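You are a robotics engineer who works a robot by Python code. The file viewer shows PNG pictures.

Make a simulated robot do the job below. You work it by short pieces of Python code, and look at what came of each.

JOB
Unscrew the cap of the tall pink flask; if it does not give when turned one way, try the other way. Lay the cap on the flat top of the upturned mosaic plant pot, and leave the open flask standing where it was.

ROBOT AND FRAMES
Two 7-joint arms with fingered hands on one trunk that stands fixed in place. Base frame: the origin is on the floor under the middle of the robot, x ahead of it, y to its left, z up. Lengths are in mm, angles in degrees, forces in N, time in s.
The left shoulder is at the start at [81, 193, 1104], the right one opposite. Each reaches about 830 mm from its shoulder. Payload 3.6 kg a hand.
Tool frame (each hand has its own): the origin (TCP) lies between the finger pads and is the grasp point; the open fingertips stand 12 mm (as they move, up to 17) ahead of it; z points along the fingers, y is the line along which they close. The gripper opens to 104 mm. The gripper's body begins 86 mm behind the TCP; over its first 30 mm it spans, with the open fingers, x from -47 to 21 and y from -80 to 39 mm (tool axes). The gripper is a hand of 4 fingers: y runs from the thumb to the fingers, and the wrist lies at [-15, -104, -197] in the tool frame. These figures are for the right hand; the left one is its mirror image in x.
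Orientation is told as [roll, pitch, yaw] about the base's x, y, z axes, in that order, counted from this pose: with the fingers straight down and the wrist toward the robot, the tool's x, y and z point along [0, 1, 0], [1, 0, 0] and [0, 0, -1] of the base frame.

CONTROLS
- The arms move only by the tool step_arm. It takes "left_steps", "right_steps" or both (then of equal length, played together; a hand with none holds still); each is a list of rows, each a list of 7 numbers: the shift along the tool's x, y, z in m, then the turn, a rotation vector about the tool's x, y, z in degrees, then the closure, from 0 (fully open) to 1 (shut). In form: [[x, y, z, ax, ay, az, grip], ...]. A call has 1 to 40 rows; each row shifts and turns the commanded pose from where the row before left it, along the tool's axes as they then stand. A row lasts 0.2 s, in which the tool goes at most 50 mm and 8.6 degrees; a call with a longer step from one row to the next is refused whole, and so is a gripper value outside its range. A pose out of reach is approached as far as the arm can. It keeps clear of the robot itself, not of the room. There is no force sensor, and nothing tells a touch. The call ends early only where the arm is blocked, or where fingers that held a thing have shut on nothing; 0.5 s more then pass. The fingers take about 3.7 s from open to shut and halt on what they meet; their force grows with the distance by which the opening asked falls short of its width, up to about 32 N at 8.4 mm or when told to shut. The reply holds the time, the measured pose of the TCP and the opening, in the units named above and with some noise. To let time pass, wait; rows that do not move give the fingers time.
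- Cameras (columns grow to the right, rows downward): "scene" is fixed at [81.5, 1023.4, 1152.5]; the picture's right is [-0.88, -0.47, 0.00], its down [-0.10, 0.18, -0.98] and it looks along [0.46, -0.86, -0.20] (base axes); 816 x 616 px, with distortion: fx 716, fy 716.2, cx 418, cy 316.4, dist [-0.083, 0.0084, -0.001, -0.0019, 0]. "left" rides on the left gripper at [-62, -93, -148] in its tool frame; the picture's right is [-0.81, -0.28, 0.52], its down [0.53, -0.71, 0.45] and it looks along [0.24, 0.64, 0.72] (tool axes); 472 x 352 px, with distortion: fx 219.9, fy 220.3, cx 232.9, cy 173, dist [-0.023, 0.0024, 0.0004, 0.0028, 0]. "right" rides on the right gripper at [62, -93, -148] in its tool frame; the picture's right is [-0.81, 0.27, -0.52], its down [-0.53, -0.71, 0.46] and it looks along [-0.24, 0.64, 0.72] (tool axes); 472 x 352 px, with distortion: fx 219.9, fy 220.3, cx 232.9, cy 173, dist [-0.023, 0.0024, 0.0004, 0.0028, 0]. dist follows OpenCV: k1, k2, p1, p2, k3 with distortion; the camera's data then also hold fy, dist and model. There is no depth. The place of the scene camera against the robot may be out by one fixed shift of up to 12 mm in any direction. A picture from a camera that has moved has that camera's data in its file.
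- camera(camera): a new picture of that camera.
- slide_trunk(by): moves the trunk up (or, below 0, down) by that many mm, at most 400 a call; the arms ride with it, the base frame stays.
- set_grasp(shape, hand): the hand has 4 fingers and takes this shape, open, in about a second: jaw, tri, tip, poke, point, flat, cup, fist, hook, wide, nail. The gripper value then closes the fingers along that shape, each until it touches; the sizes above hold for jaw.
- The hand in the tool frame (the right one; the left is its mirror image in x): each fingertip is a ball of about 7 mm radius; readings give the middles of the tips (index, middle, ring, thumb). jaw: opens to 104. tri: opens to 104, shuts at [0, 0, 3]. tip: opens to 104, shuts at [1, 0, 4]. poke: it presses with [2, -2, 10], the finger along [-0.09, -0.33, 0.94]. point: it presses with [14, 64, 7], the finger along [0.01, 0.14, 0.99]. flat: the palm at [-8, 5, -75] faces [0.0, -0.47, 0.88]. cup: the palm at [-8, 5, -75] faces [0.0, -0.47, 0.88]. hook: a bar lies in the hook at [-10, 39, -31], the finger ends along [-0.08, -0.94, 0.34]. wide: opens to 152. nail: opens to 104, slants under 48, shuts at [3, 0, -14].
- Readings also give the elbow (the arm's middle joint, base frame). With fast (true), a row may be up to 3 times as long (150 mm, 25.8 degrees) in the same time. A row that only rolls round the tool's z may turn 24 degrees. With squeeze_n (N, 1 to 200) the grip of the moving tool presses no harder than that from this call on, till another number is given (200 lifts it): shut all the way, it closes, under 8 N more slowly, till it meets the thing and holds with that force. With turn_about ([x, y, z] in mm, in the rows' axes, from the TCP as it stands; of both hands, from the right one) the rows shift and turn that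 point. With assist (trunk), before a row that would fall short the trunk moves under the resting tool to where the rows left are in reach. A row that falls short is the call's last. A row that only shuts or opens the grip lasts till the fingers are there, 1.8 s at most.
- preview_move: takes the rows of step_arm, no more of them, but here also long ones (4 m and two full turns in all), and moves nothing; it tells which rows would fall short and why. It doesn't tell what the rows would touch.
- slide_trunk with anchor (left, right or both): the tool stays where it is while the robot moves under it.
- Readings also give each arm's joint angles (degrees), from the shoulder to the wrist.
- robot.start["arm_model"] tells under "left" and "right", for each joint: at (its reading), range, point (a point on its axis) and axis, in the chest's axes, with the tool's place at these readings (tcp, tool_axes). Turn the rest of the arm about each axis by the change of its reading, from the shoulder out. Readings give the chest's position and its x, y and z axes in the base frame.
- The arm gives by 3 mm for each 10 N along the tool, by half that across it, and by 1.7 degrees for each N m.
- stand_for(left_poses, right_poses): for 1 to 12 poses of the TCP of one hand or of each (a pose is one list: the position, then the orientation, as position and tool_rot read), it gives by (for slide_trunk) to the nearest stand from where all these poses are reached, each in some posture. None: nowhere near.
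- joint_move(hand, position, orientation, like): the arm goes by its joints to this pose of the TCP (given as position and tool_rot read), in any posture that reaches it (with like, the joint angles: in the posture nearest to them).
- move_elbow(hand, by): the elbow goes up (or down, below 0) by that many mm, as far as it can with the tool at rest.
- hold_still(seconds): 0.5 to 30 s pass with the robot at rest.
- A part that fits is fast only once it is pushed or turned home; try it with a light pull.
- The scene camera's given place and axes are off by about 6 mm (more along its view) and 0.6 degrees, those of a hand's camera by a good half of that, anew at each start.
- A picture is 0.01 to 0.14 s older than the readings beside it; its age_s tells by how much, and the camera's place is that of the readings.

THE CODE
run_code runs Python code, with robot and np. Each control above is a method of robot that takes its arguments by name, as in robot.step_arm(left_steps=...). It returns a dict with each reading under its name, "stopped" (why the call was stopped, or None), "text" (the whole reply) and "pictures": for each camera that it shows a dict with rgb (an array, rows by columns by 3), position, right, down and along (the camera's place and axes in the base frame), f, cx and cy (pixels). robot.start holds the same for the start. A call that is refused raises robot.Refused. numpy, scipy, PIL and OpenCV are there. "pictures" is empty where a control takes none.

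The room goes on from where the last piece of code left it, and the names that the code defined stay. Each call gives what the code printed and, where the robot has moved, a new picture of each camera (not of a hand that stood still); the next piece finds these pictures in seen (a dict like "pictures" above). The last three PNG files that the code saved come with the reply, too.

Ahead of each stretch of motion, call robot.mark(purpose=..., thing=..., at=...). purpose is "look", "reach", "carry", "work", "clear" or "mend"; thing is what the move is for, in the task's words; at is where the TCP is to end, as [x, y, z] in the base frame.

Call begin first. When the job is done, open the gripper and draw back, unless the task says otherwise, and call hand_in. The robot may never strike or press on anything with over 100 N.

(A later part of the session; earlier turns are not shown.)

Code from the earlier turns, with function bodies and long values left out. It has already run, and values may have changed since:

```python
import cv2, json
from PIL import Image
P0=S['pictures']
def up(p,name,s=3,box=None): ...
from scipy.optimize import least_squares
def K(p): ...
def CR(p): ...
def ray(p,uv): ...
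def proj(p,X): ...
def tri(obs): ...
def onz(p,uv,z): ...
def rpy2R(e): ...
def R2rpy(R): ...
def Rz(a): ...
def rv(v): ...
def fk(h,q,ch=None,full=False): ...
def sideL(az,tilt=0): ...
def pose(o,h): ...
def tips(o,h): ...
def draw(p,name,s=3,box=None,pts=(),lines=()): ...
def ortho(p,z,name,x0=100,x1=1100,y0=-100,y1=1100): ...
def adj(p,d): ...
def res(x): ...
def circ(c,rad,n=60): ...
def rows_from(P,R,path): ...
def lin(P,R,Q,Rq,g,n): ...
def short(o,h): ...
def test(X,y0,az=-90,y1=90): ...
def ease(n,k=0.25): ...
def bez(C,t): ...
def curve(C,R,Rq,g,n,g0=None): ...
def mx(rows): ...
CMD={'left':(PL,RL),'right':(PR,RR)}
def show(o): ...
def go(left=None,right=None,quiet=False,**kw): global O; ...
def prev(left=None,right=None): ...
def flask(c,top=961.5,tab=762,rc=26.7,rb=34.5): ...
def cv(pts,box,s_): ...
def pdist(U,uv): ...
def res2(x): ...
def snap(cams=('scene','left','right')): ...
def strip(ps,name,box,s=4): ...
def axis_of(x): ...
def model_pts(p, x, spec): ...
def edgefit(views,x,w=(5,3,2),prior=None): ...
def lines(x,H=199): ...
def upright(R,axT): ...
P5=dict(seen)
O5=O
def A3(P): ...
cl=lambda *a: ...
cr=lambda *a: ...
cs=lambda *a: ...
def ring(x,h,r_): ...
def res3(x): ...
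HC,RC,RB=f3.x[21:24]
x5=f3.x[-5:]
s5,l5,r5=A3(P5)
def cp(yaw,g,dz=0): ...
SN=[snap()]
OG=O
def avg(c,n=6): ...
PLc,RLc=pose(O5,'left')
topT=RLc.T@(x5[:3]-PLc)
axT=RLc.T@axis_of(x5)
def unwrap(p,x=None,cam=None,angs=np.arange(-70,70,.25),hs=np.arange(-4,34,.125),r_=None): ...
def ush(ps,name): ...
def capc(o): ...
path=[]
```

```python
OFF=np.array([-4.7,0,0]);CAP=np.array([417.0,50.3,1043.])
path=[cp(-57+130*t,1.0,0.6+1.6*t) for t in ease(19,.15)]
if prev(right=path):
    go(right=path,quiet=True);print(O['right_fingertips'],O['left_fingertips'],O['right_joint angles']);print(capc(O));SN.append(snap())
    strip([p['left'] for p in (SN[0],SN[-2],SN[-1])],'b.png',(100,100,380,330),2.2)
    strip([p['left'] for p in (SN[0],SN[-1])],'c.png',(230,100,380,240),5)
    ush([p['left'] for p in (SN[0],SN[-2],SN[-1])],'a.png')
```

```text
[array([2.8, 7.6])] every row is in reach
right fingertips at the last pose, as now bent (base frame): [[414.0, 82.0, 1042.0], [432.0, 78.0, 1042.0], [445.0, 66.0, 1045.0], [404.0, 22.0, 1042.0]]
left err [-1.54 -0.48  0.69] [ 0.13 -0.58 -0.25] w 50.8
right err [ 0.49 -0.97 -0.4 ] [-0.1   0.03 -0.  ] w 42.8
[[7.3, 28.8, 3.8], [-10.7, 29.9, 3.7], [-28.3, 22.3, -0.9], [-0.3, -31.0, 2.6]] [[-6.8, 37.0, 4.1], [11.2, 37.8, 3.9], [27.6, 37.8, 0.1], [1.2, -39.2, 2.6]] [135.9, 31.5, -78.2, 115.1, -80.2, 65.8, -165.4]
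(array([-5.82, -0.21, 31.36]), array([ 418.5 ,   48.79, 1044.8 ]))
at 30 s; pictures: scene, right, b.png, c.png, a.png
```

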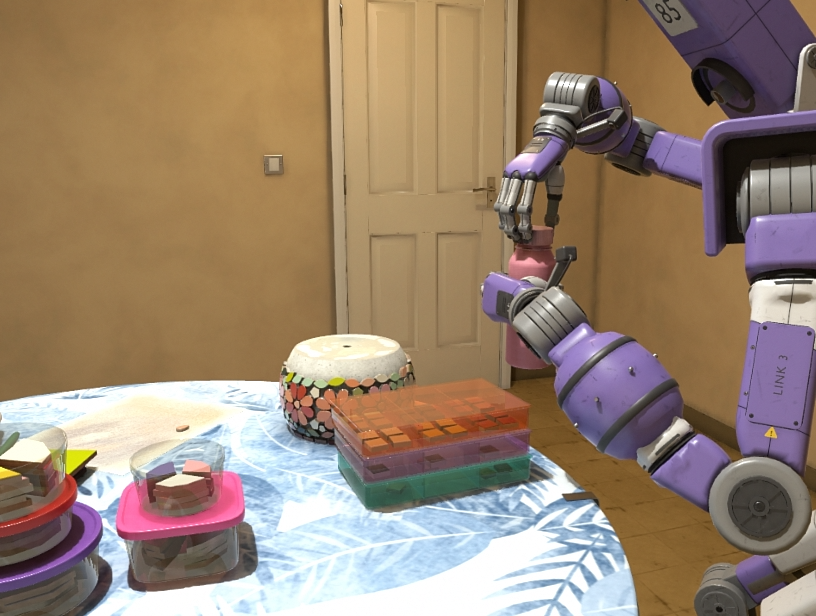

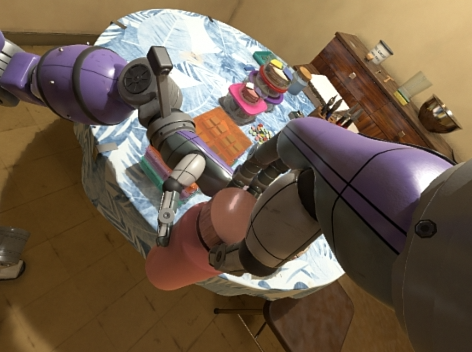

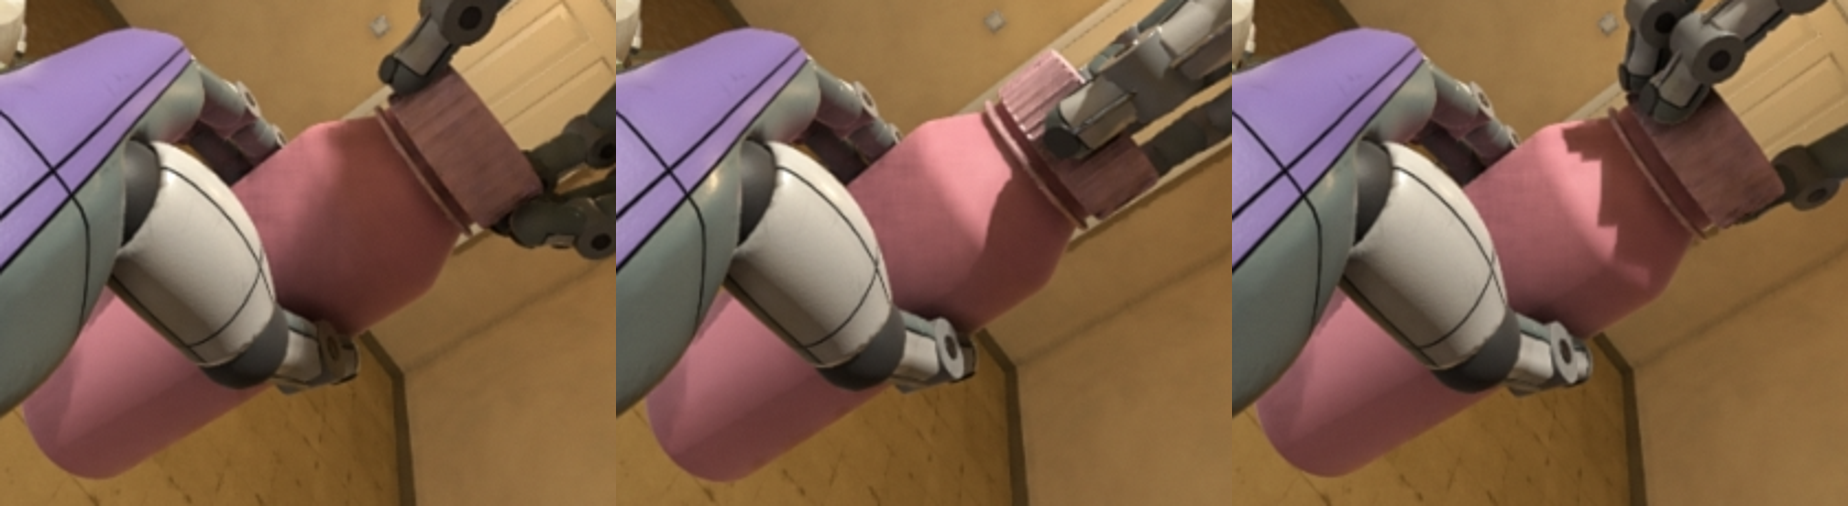

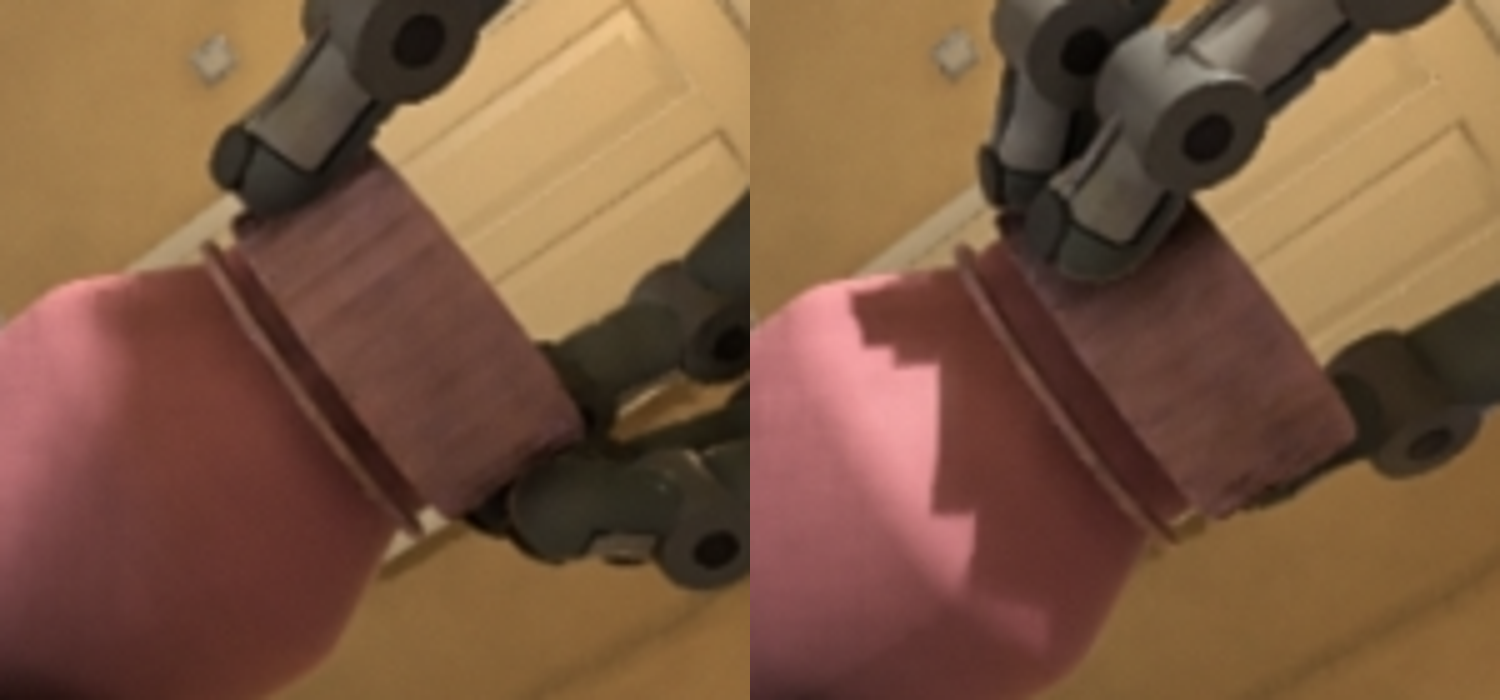

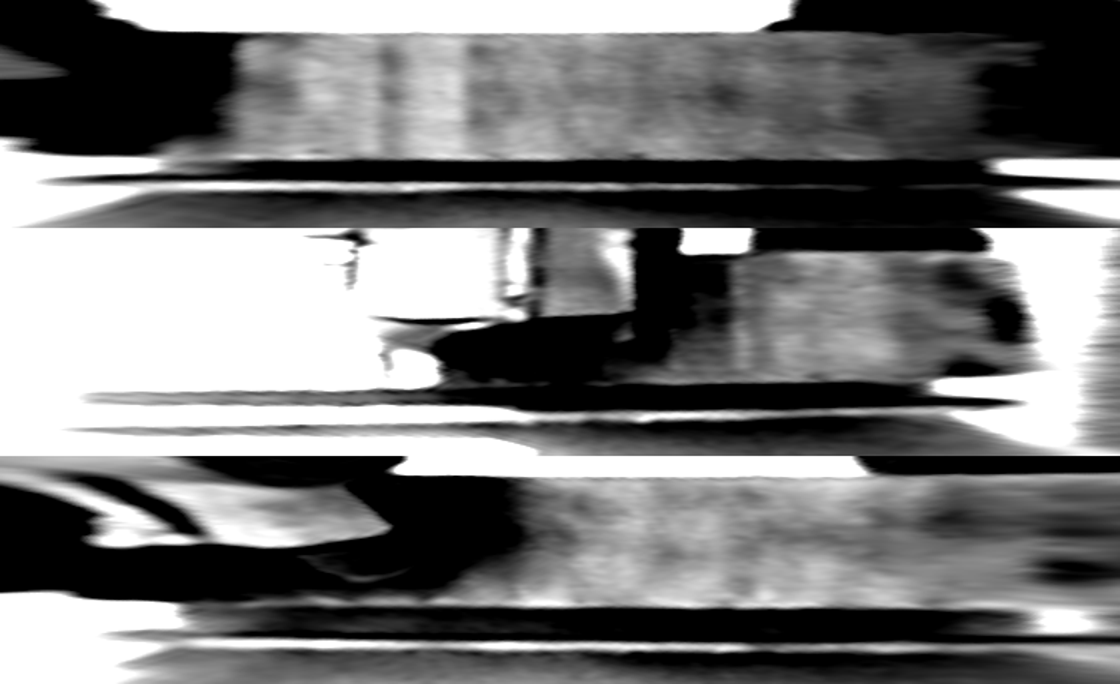

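```python
robot.mark(purpose='work',thing='cap of the tall pink flask',at=cp(-115,1,2.2)[0].tolist())
ang=np.r_[0,ease(13)]*188
path=[cp(73-a,.2,2.2) for a in ang]
if prev(right=path):
    rows=[[0,0,0,0,0,0,.2]]+[[0,0,0,0,0,float(d),.2] for d in np.diff(ang)]
    try:
        O=robot.step_arm(right_steps=rows,turn_about=[-4.7,0,0]);CMD['right']=path[-1][:2];show(O);print(CMD['right'][0])
    except robot.Refused as e: print('refused',e)
    SN.append(snap())
    strip([p['left'] for p in (P5,SN[-2],SN[-1])],'b.png',(100,100,380,330),2.2)
```

```text
[array([ 1.4, 17.6])] every row is in reach
right fingertips at the last pose, as now bent (base frame): [[415.0, 20.0, 1041.0], [399.0, 27.0, 1041.0], [387.0, 41.0, 1045.0], [434.0, 77.0, 1043.0]]
stopped None
time_s 34.0
left_position [419.4, 46.6, 969.6]
left_tool_rot [-87.6, -2.1, -2.1]
left_gripper_width 50.8
left_shape jaw
left_fingertips [[-4.9, 37.0, 3.2], [11.2, 37.8, 3.9], [27.6, 37.8, 0.1], [-0.3, -38.3, 2.9]]
left_joint angles [26.5, 21.1, 2.0, 134.5, 79.6, -51.3, 46.3]
left_elbow [80.1, 306.8, 811.5]
right_position [420.0, 49.0, 1045.7]
right_tool_rot [0.1, 0.2, -115.1]
right_gripper_width 84.6
right_shape jaw
right_fingertips [[5.9, 48.8, 4.0], [-10.9, 49.2, 3.8], [-27.8, 49.1, -0.4], [0.0, -50.4, 2.7]]
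right_joint angles [160.3, -10.6, -113.8, 71.0, -41.6, 115.1, 3.7]
right_elbow [326.8, -104.8, 1280.0]
right joints allow a turn about the tool's z of [170.0, -190.0]
chest position [65.2, -0.1, 1115.4]
[ 421.26   48.31 1045.2 ]
at 34 s; pictures: scene, right, b.png
```

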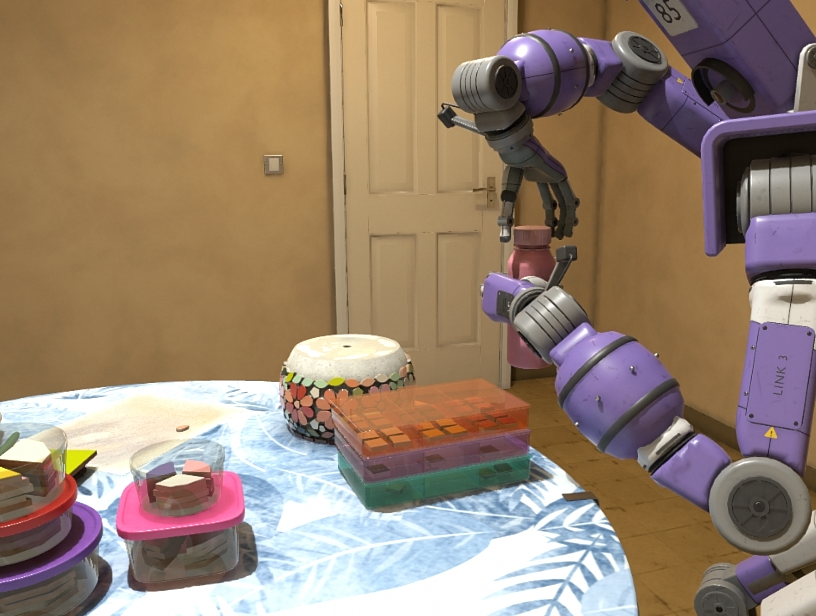

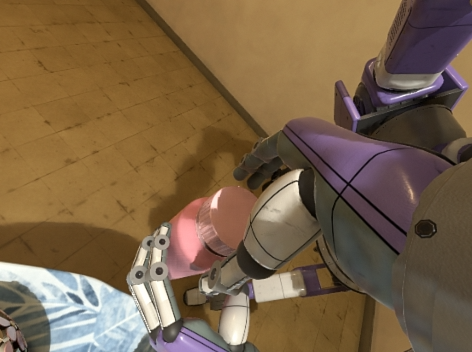

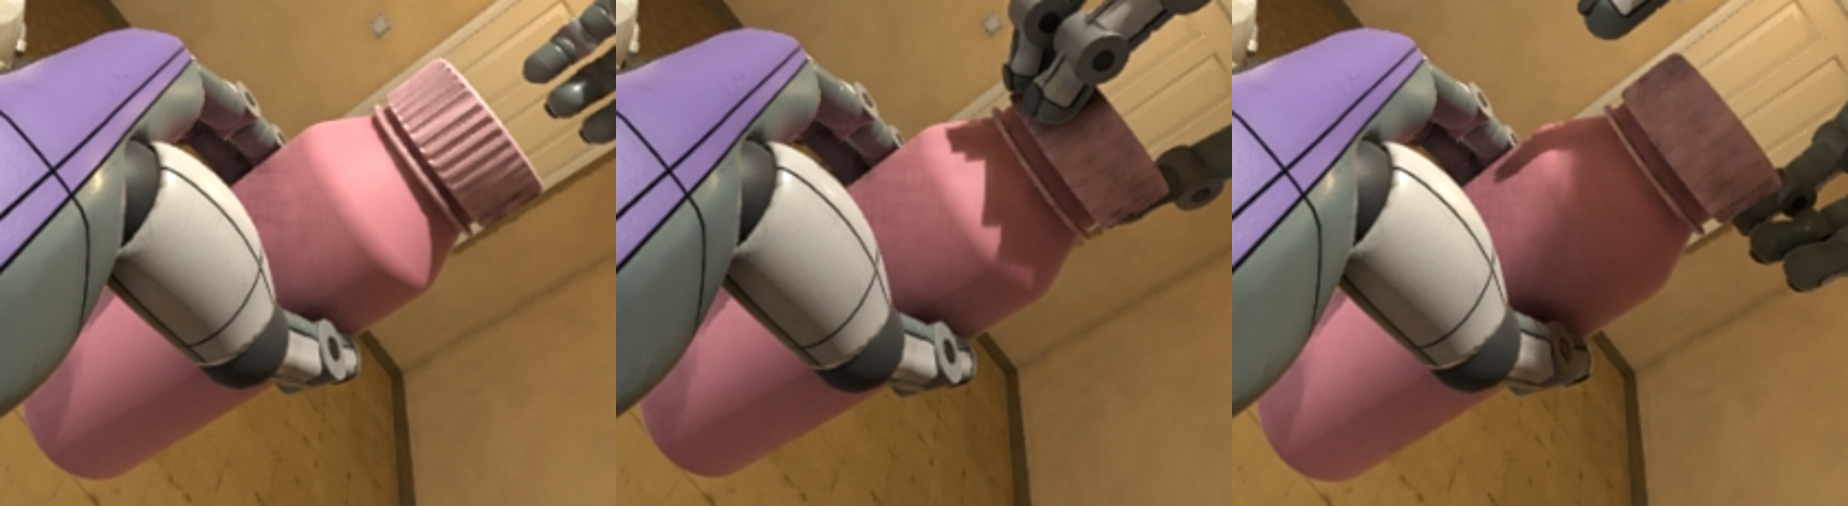

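```python
robot.mark(purpose='work',thing='cap of the tall pink flask',at=cp(73,1,7)[0].tolist())
path=[cp(-115,1.0,2.2)]+[cp(-115+188*t,1.0,2.2+2.1*t+2.7*max(0,(t-.8)/.2)) for t in ease(26,.12)]
if prev(right=path):
    go(right=path,quiet=True,squeeze_n=15);print(O['right_fingertips'],O['left_fingertips'],O['right_joint angles']);print(capc(O));SN.append(snap())
    strip([p['left'] for p in (SN[0],SN[-2],SN[-1])],'b.png',(100,100,380,330),2.2)
    strip([p['left'] for p in (SN[-3],SN[-1])],'c.png',(230,100,380,240),5)
    ush([p['left'] for p in (SN[0],SN[-2],SN[-1])],'a.png')
```

```text
[array([0.9, 7.9])] every row is in reach
right fingertips at the last pose, as now bent (base frame): [[422.0, 101.0, 1047.0], [438.0, 96.0, 1047.0], [454.0, 93.0, 1051.0], [399.0, 5.0, 1047.0]]
left err [-0.34 -1.08  0.09] [ 0.04 -0.37  0.05] w 50.9
right err [1.49 1.03 0.5 ] [ 0.13 -0.25  0.3 ] w 45.5
[[6.0, 29.0, 3.6], [-10.4, 30.2, 3.6], [-27.4, 24.0, -0.1], [-0.5, -32.0, 2.7]] [[-4.9, 37.0, 3.2], [11.6, 36.7, 4.7], [27.6, 37.8, 0.1], [1.6, -39.0, 3.2]] [135.1, 31.0, -76.4, 114.7, -80.5, 67.3, -165.3]
(array([-6.66, -0.75, 31.91]), array([ 420.17,   50.07, 1050.52]))
at 41 s; pictures: scene, right, b.png, c.png, a.png
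```

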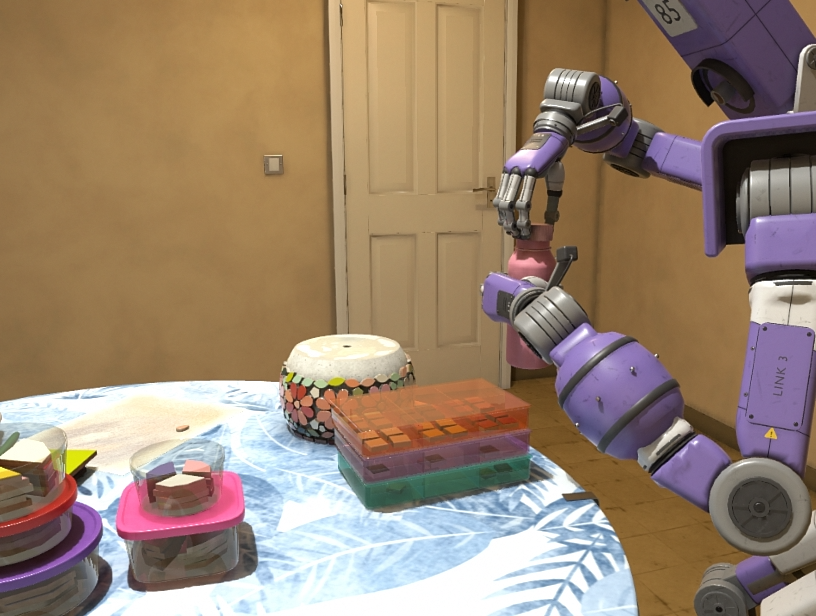

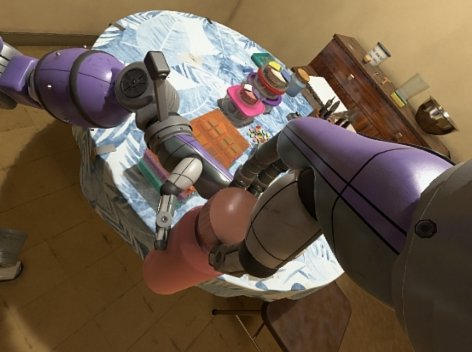

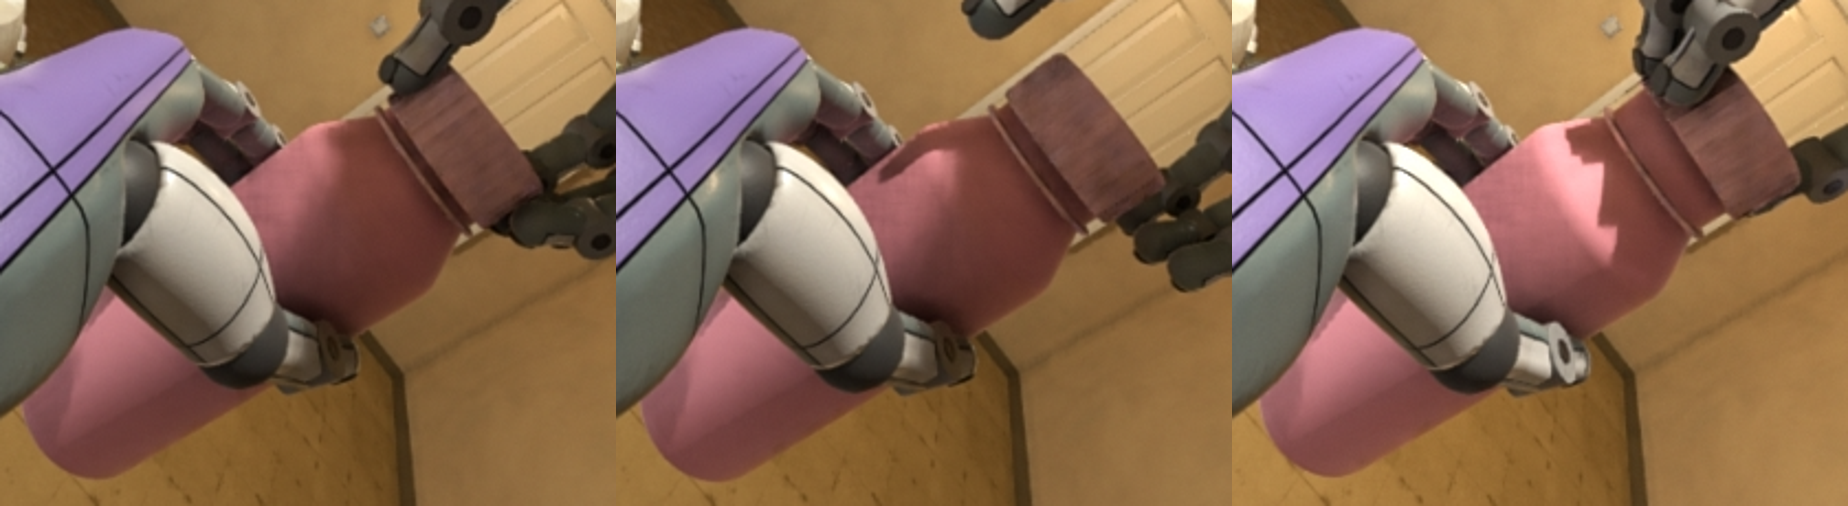

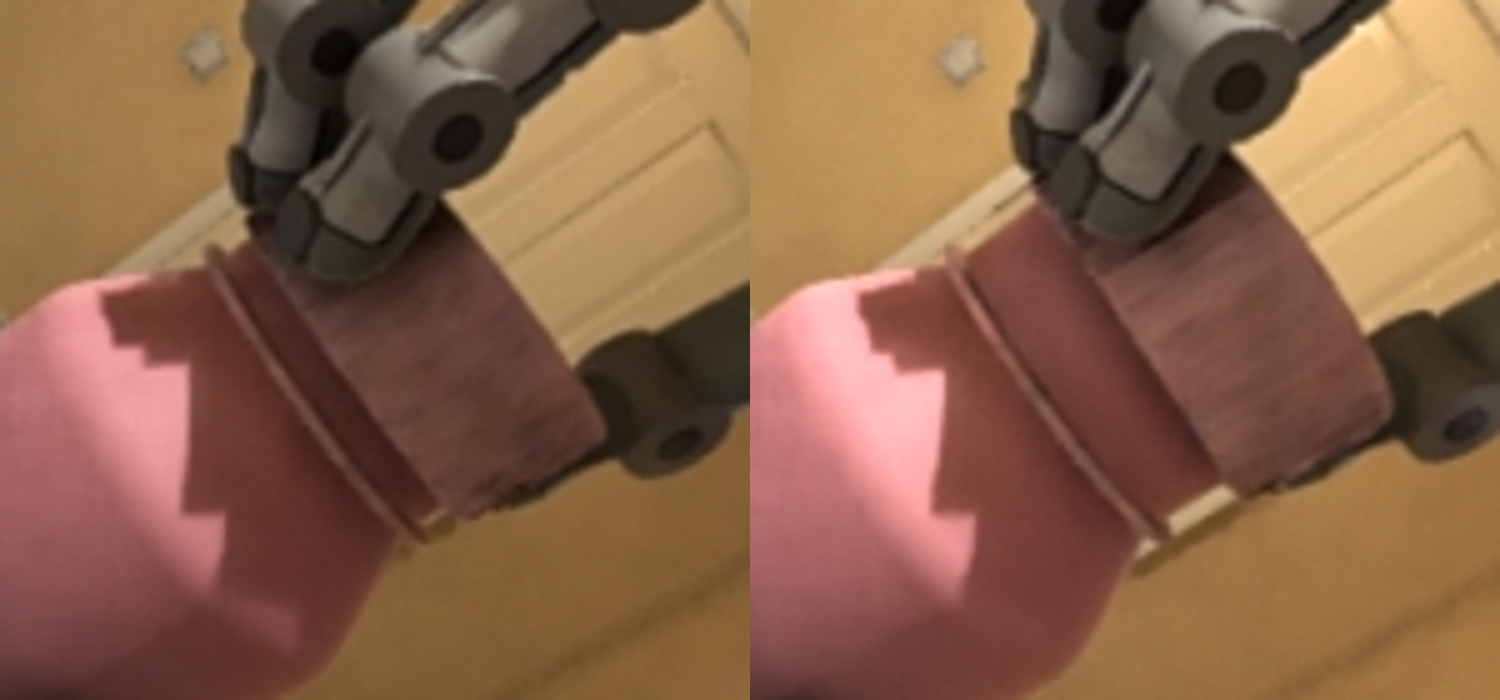

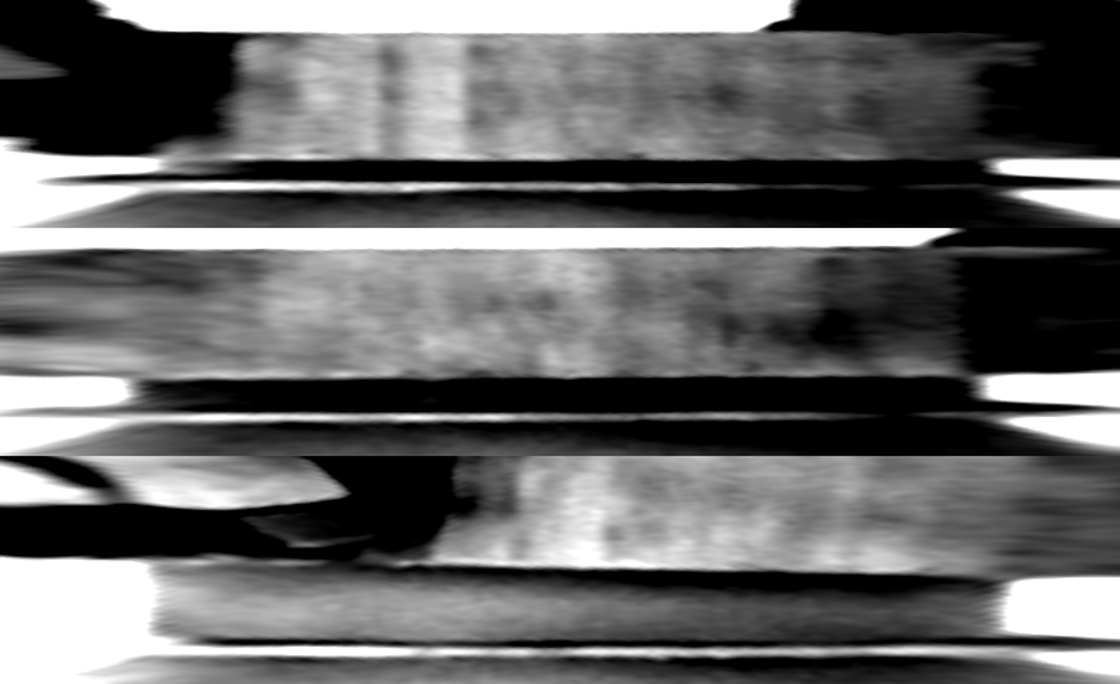

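```python
POT=np.array([653.,183.,881.3])
robot.mark(purpose='carry',thing='cap of the tall pink flask',at=[653,183,895])
path=[cp(73,1.0,7+30*t) for t in ease(5)]
if prev(right=path):
    go(right=path,quiet=True);print(O['right_fingertips'],O['left_fingertips'],O['right_joint angles']);print(capc(O));SN.append(snap());O6=O;P6=SN[-1]
    draw(P6['left'],'a.png',5,(200,60,440,280));draw(P6['scene'],'b.png',8,(480,170,590,290));draw(P6['right'],'c.png',6,(130,150,290,300))
```

```text
[array([7.3, 0. ])] every row is in reach
right fingertips at the last pose, as now bent (base frame): [[416.0, 82.0, 1077.0], [433.0, 78.0, 1077.0], [446.0, 68.0, 1080.0], [404.0, 23.0, 1077.0]]
left err [-0.04 -1.18 -0.01] [ 0.05 -0.07 -0.05] w 51.2
right err [0.29 1.73 0.5 ] [ 0.04 -0.22  0.3 ] w 45.5
[[6.0, 29.0, 3.6], [-10.4, 30.2, 3.6], [-27.4, 24.0, -0.1], [1.6, -31.3, 2.9]] [[-4.9, 37.0, 3.2], [11.6, 36.7, 4.7], [28.3, 35.4, 0.3], [-1.4, -38.8, 2.9]] [137.6, 29.7, -73.8, 111.4, -77.1, 70.3, -166.2]
(array([-6.69, -0.64, 31.82]), array([ 419.02,   50.86, 1080.52]))
at 42 s; pictures: scene, right, a.png, b.png, c.png
```

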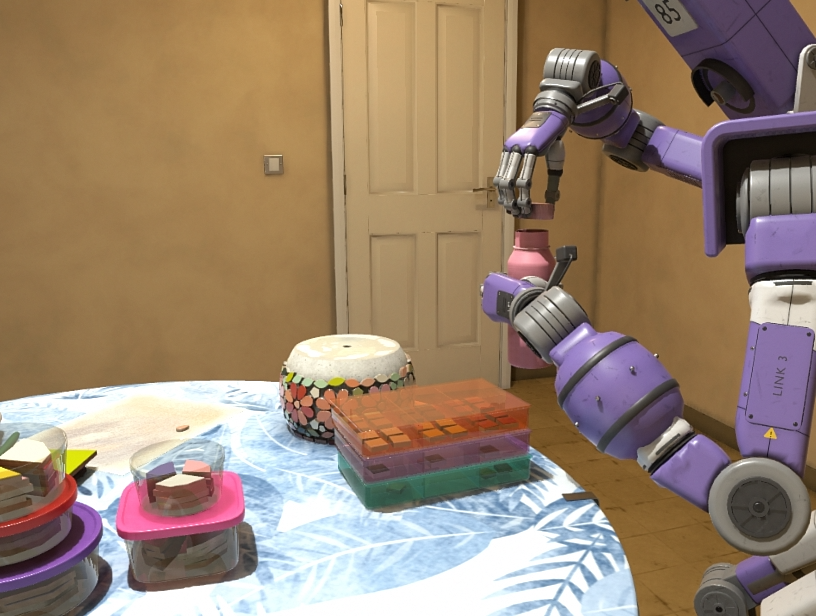

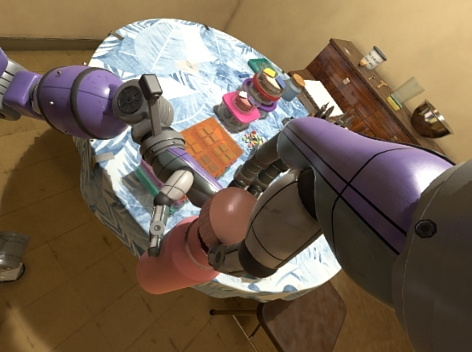

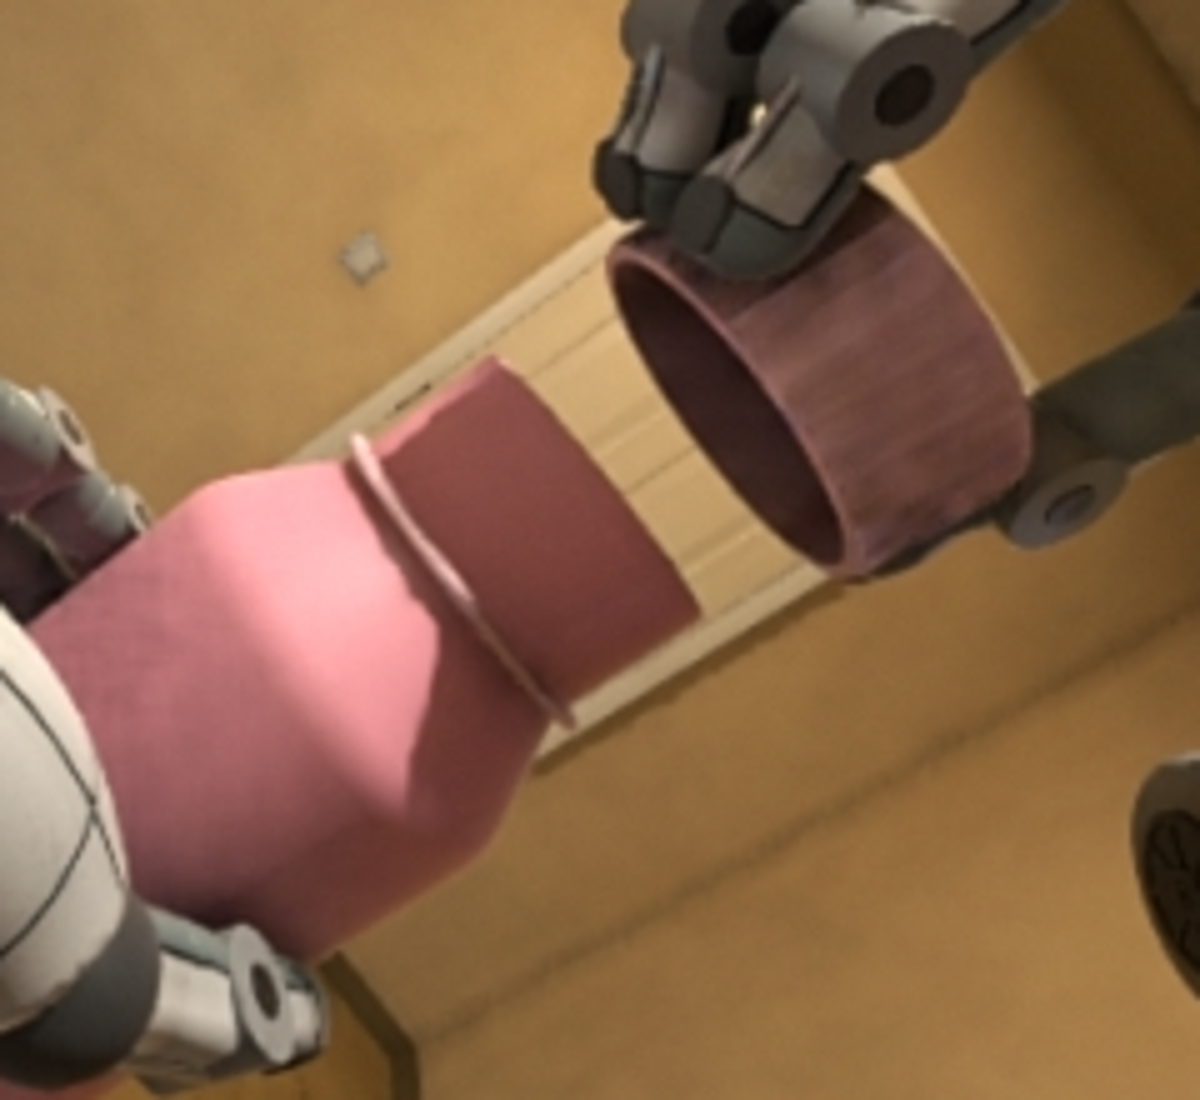

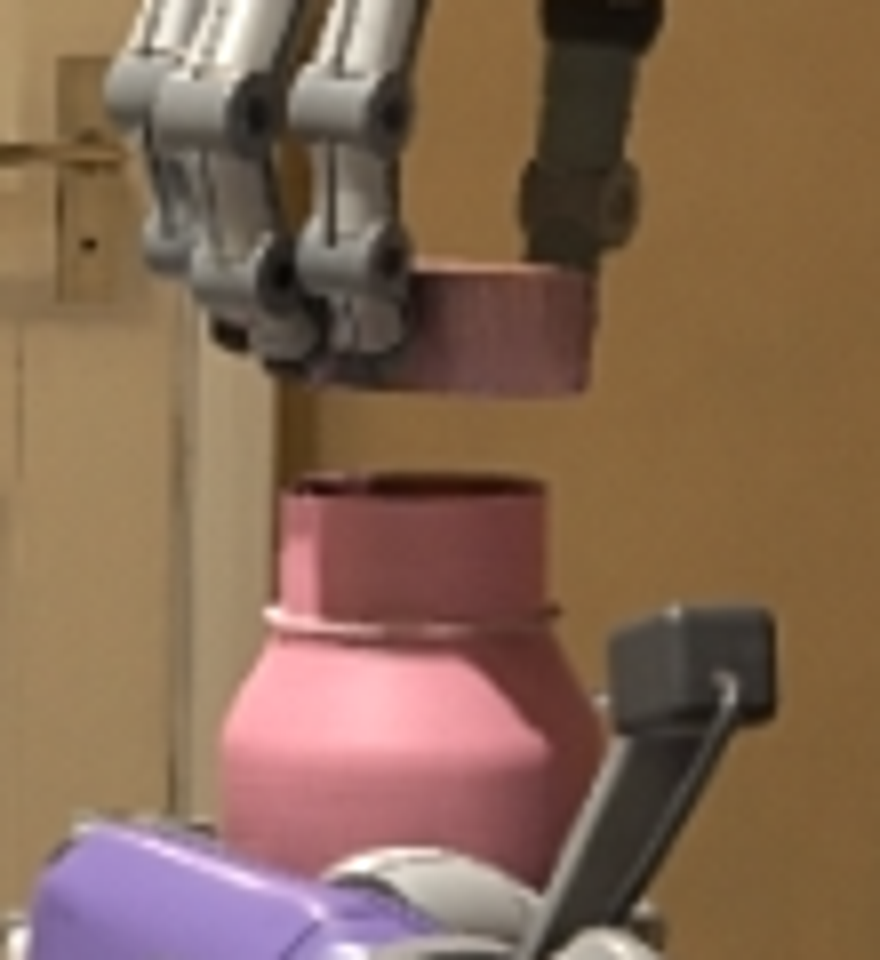

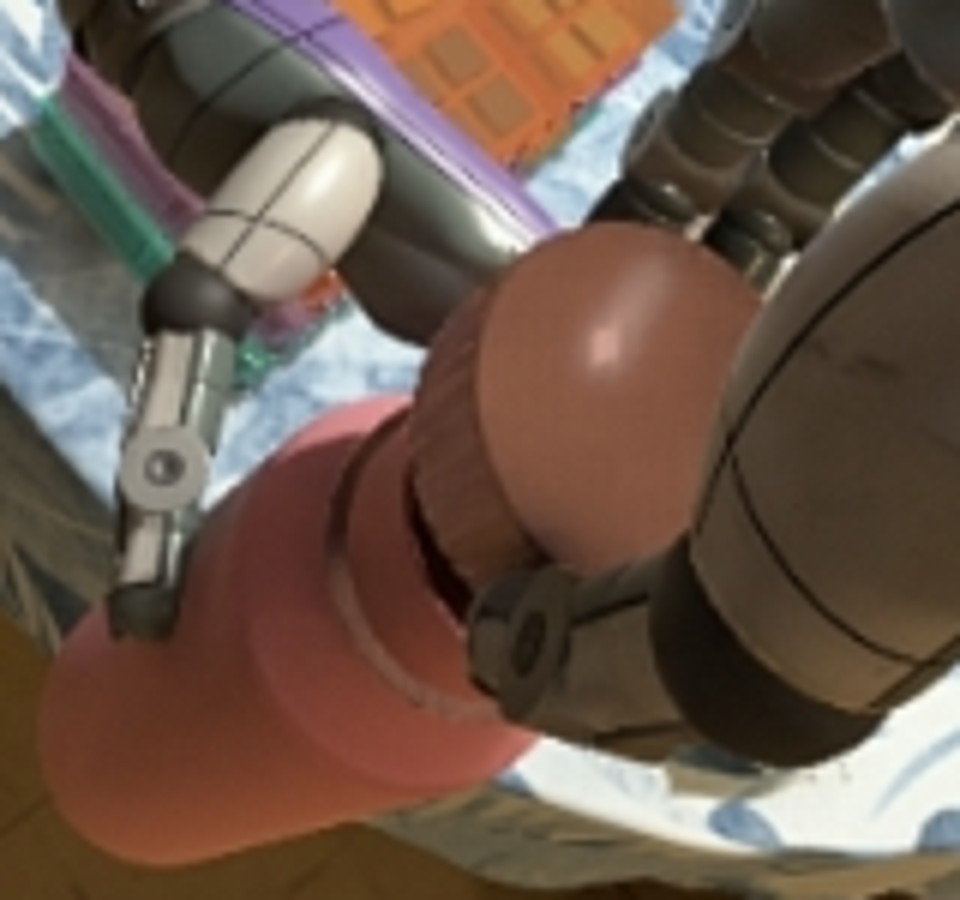

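```python
s6,l6,r6=A3(P6)
c1=lambda *a:cv(a,(200,60),5);c2=lambda *a:cv(a,(480,170),8);c3=lambda *a:cv(a,(130,150),6)
rimo=[(l6,uv,HC,RC) for uv in c1((607,268),(622,318),(662,397),(720,480),(790,550),(835,575),(851,545),(808,440),(745,345),(680,283))]+[(l6,uv,.5,RC-.3) for uv in c1((900,212),(960,280),(1005,355),(1028,420))]+[(s6,uv,HC,RC) for uv in c2((370,390),(450,396),(540,398))]+[(r6,uv,.5,RC-.3) for uv in c3((560,232),(620,220),(700,243),(750,285))]
ff=least_squares(lambda y:[pdist(proj(p,ring(y,h,r_)),np.array(uv)) for p,uv,h,r_ in rimo],[417,50,1089,0,0],loss='soft_l1');print(ff.x,ff.fun)
P,R=pose(O6,'right');capax=R.T@axis_of(ff.x);capbot=R.T@(ff.x[:3]-HC*axis_of(ff.x)-P);print(capbot,capax*57.3)
draw(l6,'a.png',8,(0,0,130,150),pts=[POT],lines=[circ(POT,70)])
g=P6['left']['rgb'][50:67,42:59].mean(2);w=np.clip(np.median(g)-g-30,0,None);yy,xx=np.mgrid[50:67,42:59];uv=((w*xx).sum()/w.sum(),(w*yy).sum()/w.sum());print(uv)
sa,la,ra=A3(P0)
print(tri([(sa,(346.7,345.8)),(la,(317.3,74)),(ra,(140.7,165)),(l6,uv)]))
draw(s6,'b.png',6,(270,320,430,450),pts=[POT],lines=[circ(POT,70)])
for yaw in (25,35,45):
    Rp=upright(rpy2R([0,0,yaw]),capax);Q=POT+[-8,-5,0]-Rp@capbot
    path=curve([CMD['right'][0],[540,70,1085],Q+[0,0,130],Q+[0,0,20]],CMD['right'][1],Rp,1.0,14)
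    prev(right=path+[(Q,Rp,1.)])
```

```text
[ 416.01   49.95 1090.32   -0.76   -3.  ] [-0.47  0.33  0.03 -0.37 -0.13  0.49  2.2   1.16  0.06  0.48 -2.12 -1.88 -1.55 -1.46  2.03  2.34  2.27 -1.28 -0.79 -0.18 -0.18]
[-3.98 -1.26 11.3 ] [ -0.33  -2.99 -57.22]
(np.float64(49.04948502994013), np.float64(57.58922155688622))
(array([652.76, 184.05, 882.13]), [array([-0.3, -0.6]), array([-0.2,  0.2]), array([-0.4, -0.1]), array([0.8, 1.4])])
[array([33.1,  4.2])] every row is in reach
right fingertips at the last pose, as now bent (base frame): [[670.0, 201.0, 888.0], [678.0, 186.0, 888.0], [679.0, 169.0, 892.0], [617.0, 171.0, 892.0]]
[array([33. ,  3.3])] every row is in reach
right fingertips at the last pose, as now bent (base frame): [[665.0, 205.0, 888.0], [676.0, 192.0, 888.0], [680.0, 175.0, 892.0], [618.0, 166.0, 892.0]]
[array([32.9,  2.5])] right hand would fall short: row 6, 7, 8 (row 6: joint 7 at its end (1 is at the shoulder); short by 20.0 mm and 1.0 degrees; another posture of the arm reaches the last pose; with assist the robot looks for a place from which the rows are in reach)
right fingertips at the last pose, as now bent (base frame): [[660.0, 208.0, 888.0], [673.0, 197.0, 888.0], [680.0, 181.0, 892.0], [621.0, 162.0, 892.0]]
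at 42 s; pictures: scene, a.png, b.png
```

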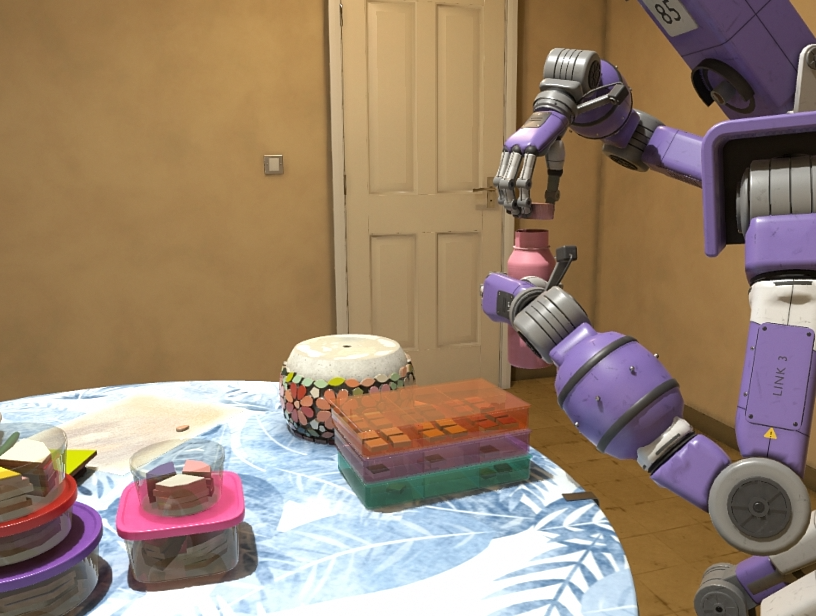

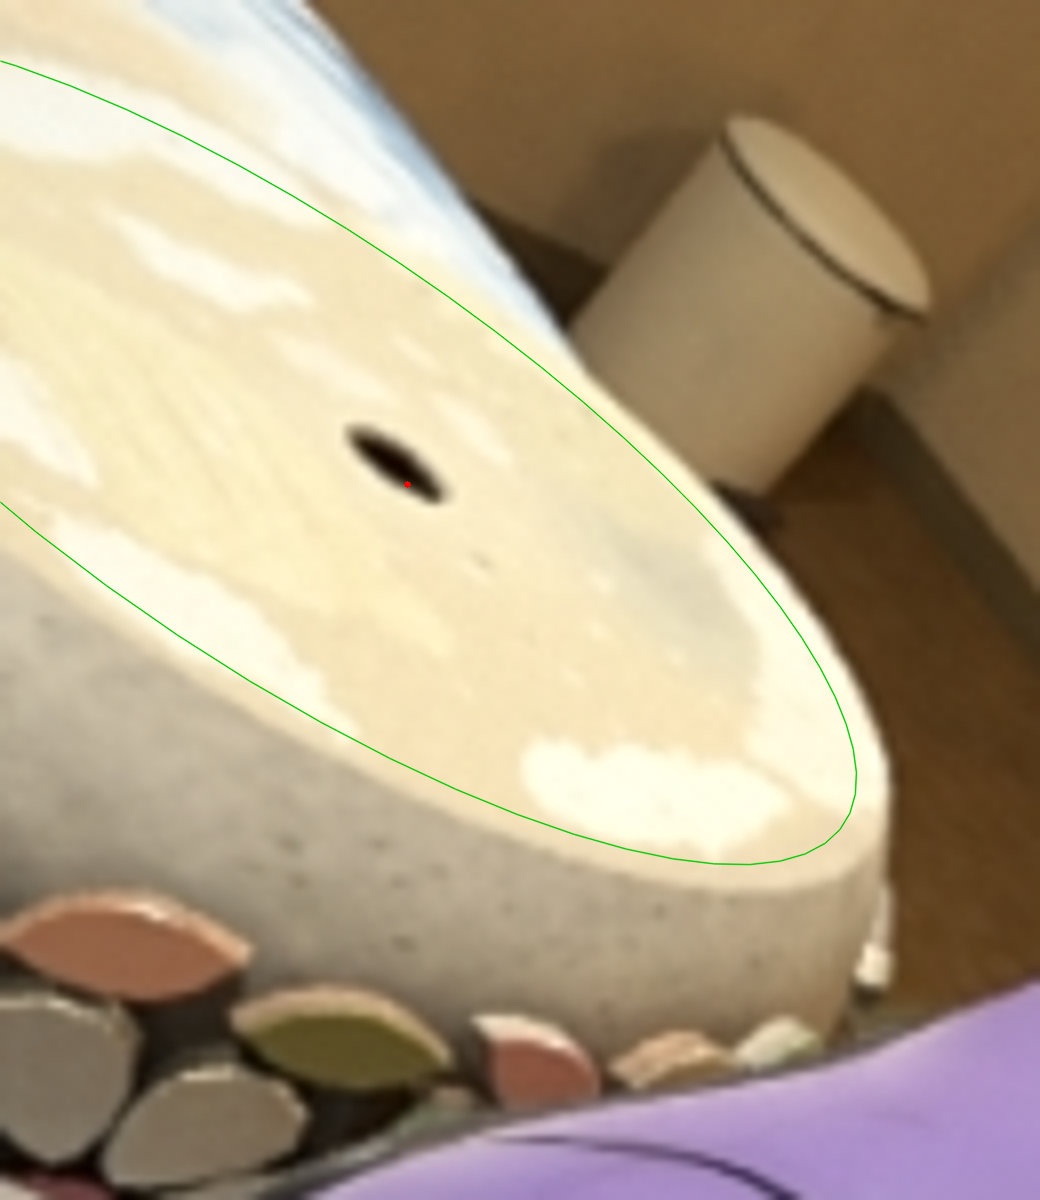

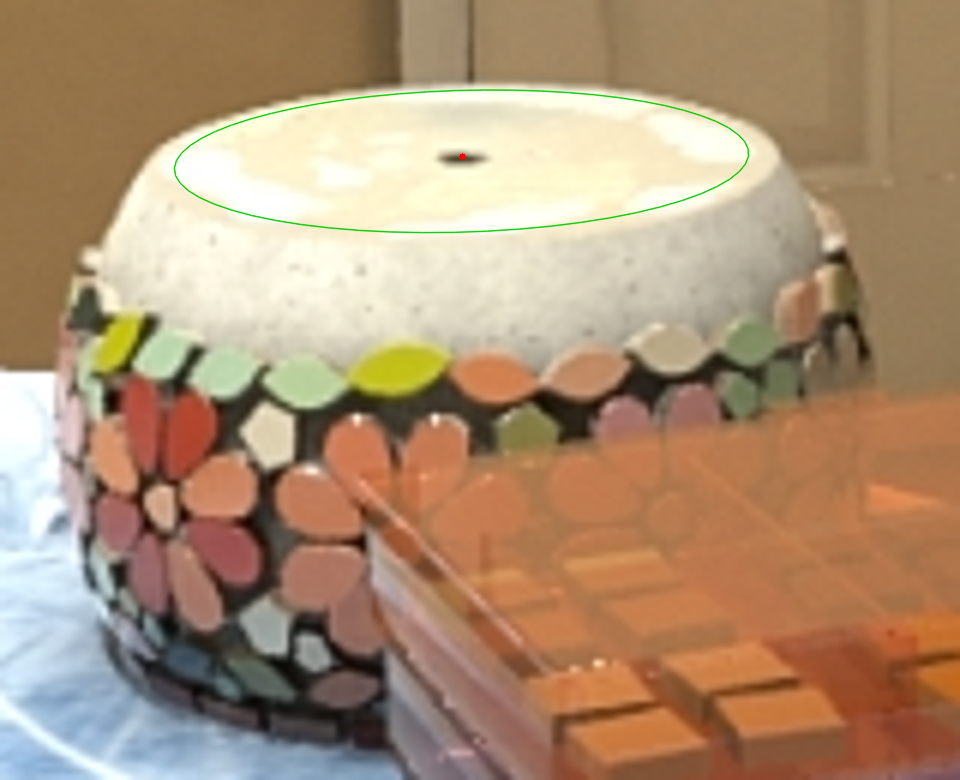

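```python
spL=[('side',RB,1,[52,56,60,64,135,145,155,165,175,185]),('side',RB,-1,[52,58,64,70,76,82]),('rim',23.8,3,[-40,-20,0,20,40])]
spS=[('side',RB,-1,[52,56,60,160,170,180,190]),('side',23.8,1,[8,12,16,20]),('side',23.8,-1,[8,12,16,20])]
spR=[('side',RB,1,[90,110,130,150,170,190]),('side',RB,-1,[60,75,175,190])]
x6=edgefit([(s6,spS),(l6,spL),(r6,spR)],x5,w=(4,3,2))
draw(l6,'a.png',4,(100,100,380,330),lines=lines(x6)[2:]+[ring(x6,3,23.8)]);draw(r6,'b.png',6,(130,150,290,300),lines=lines(x6)[2:]);draw(s6,'c.png',5,(470,200,600,380),lines=lines(x6)[2:]+[ring(x6,3,23.8)])
P,R=pose(O6,'left');print(topT,axT*57.3);print(R.T@(x6[:3]-P),R.T@axis_of(x6)*57.3)
```

```text
fit [ 420.8    49.44 1053.63    0.72    2.12] med res 0.3513576643885795
[-81.08   2.68  -8.31] [-57.16   2.03  -3.37]
[-83.62   4.47  -6.65] [-57.05   2.74  -4.64]
at 42 s; pictures: a.png, b.png, c.png
```

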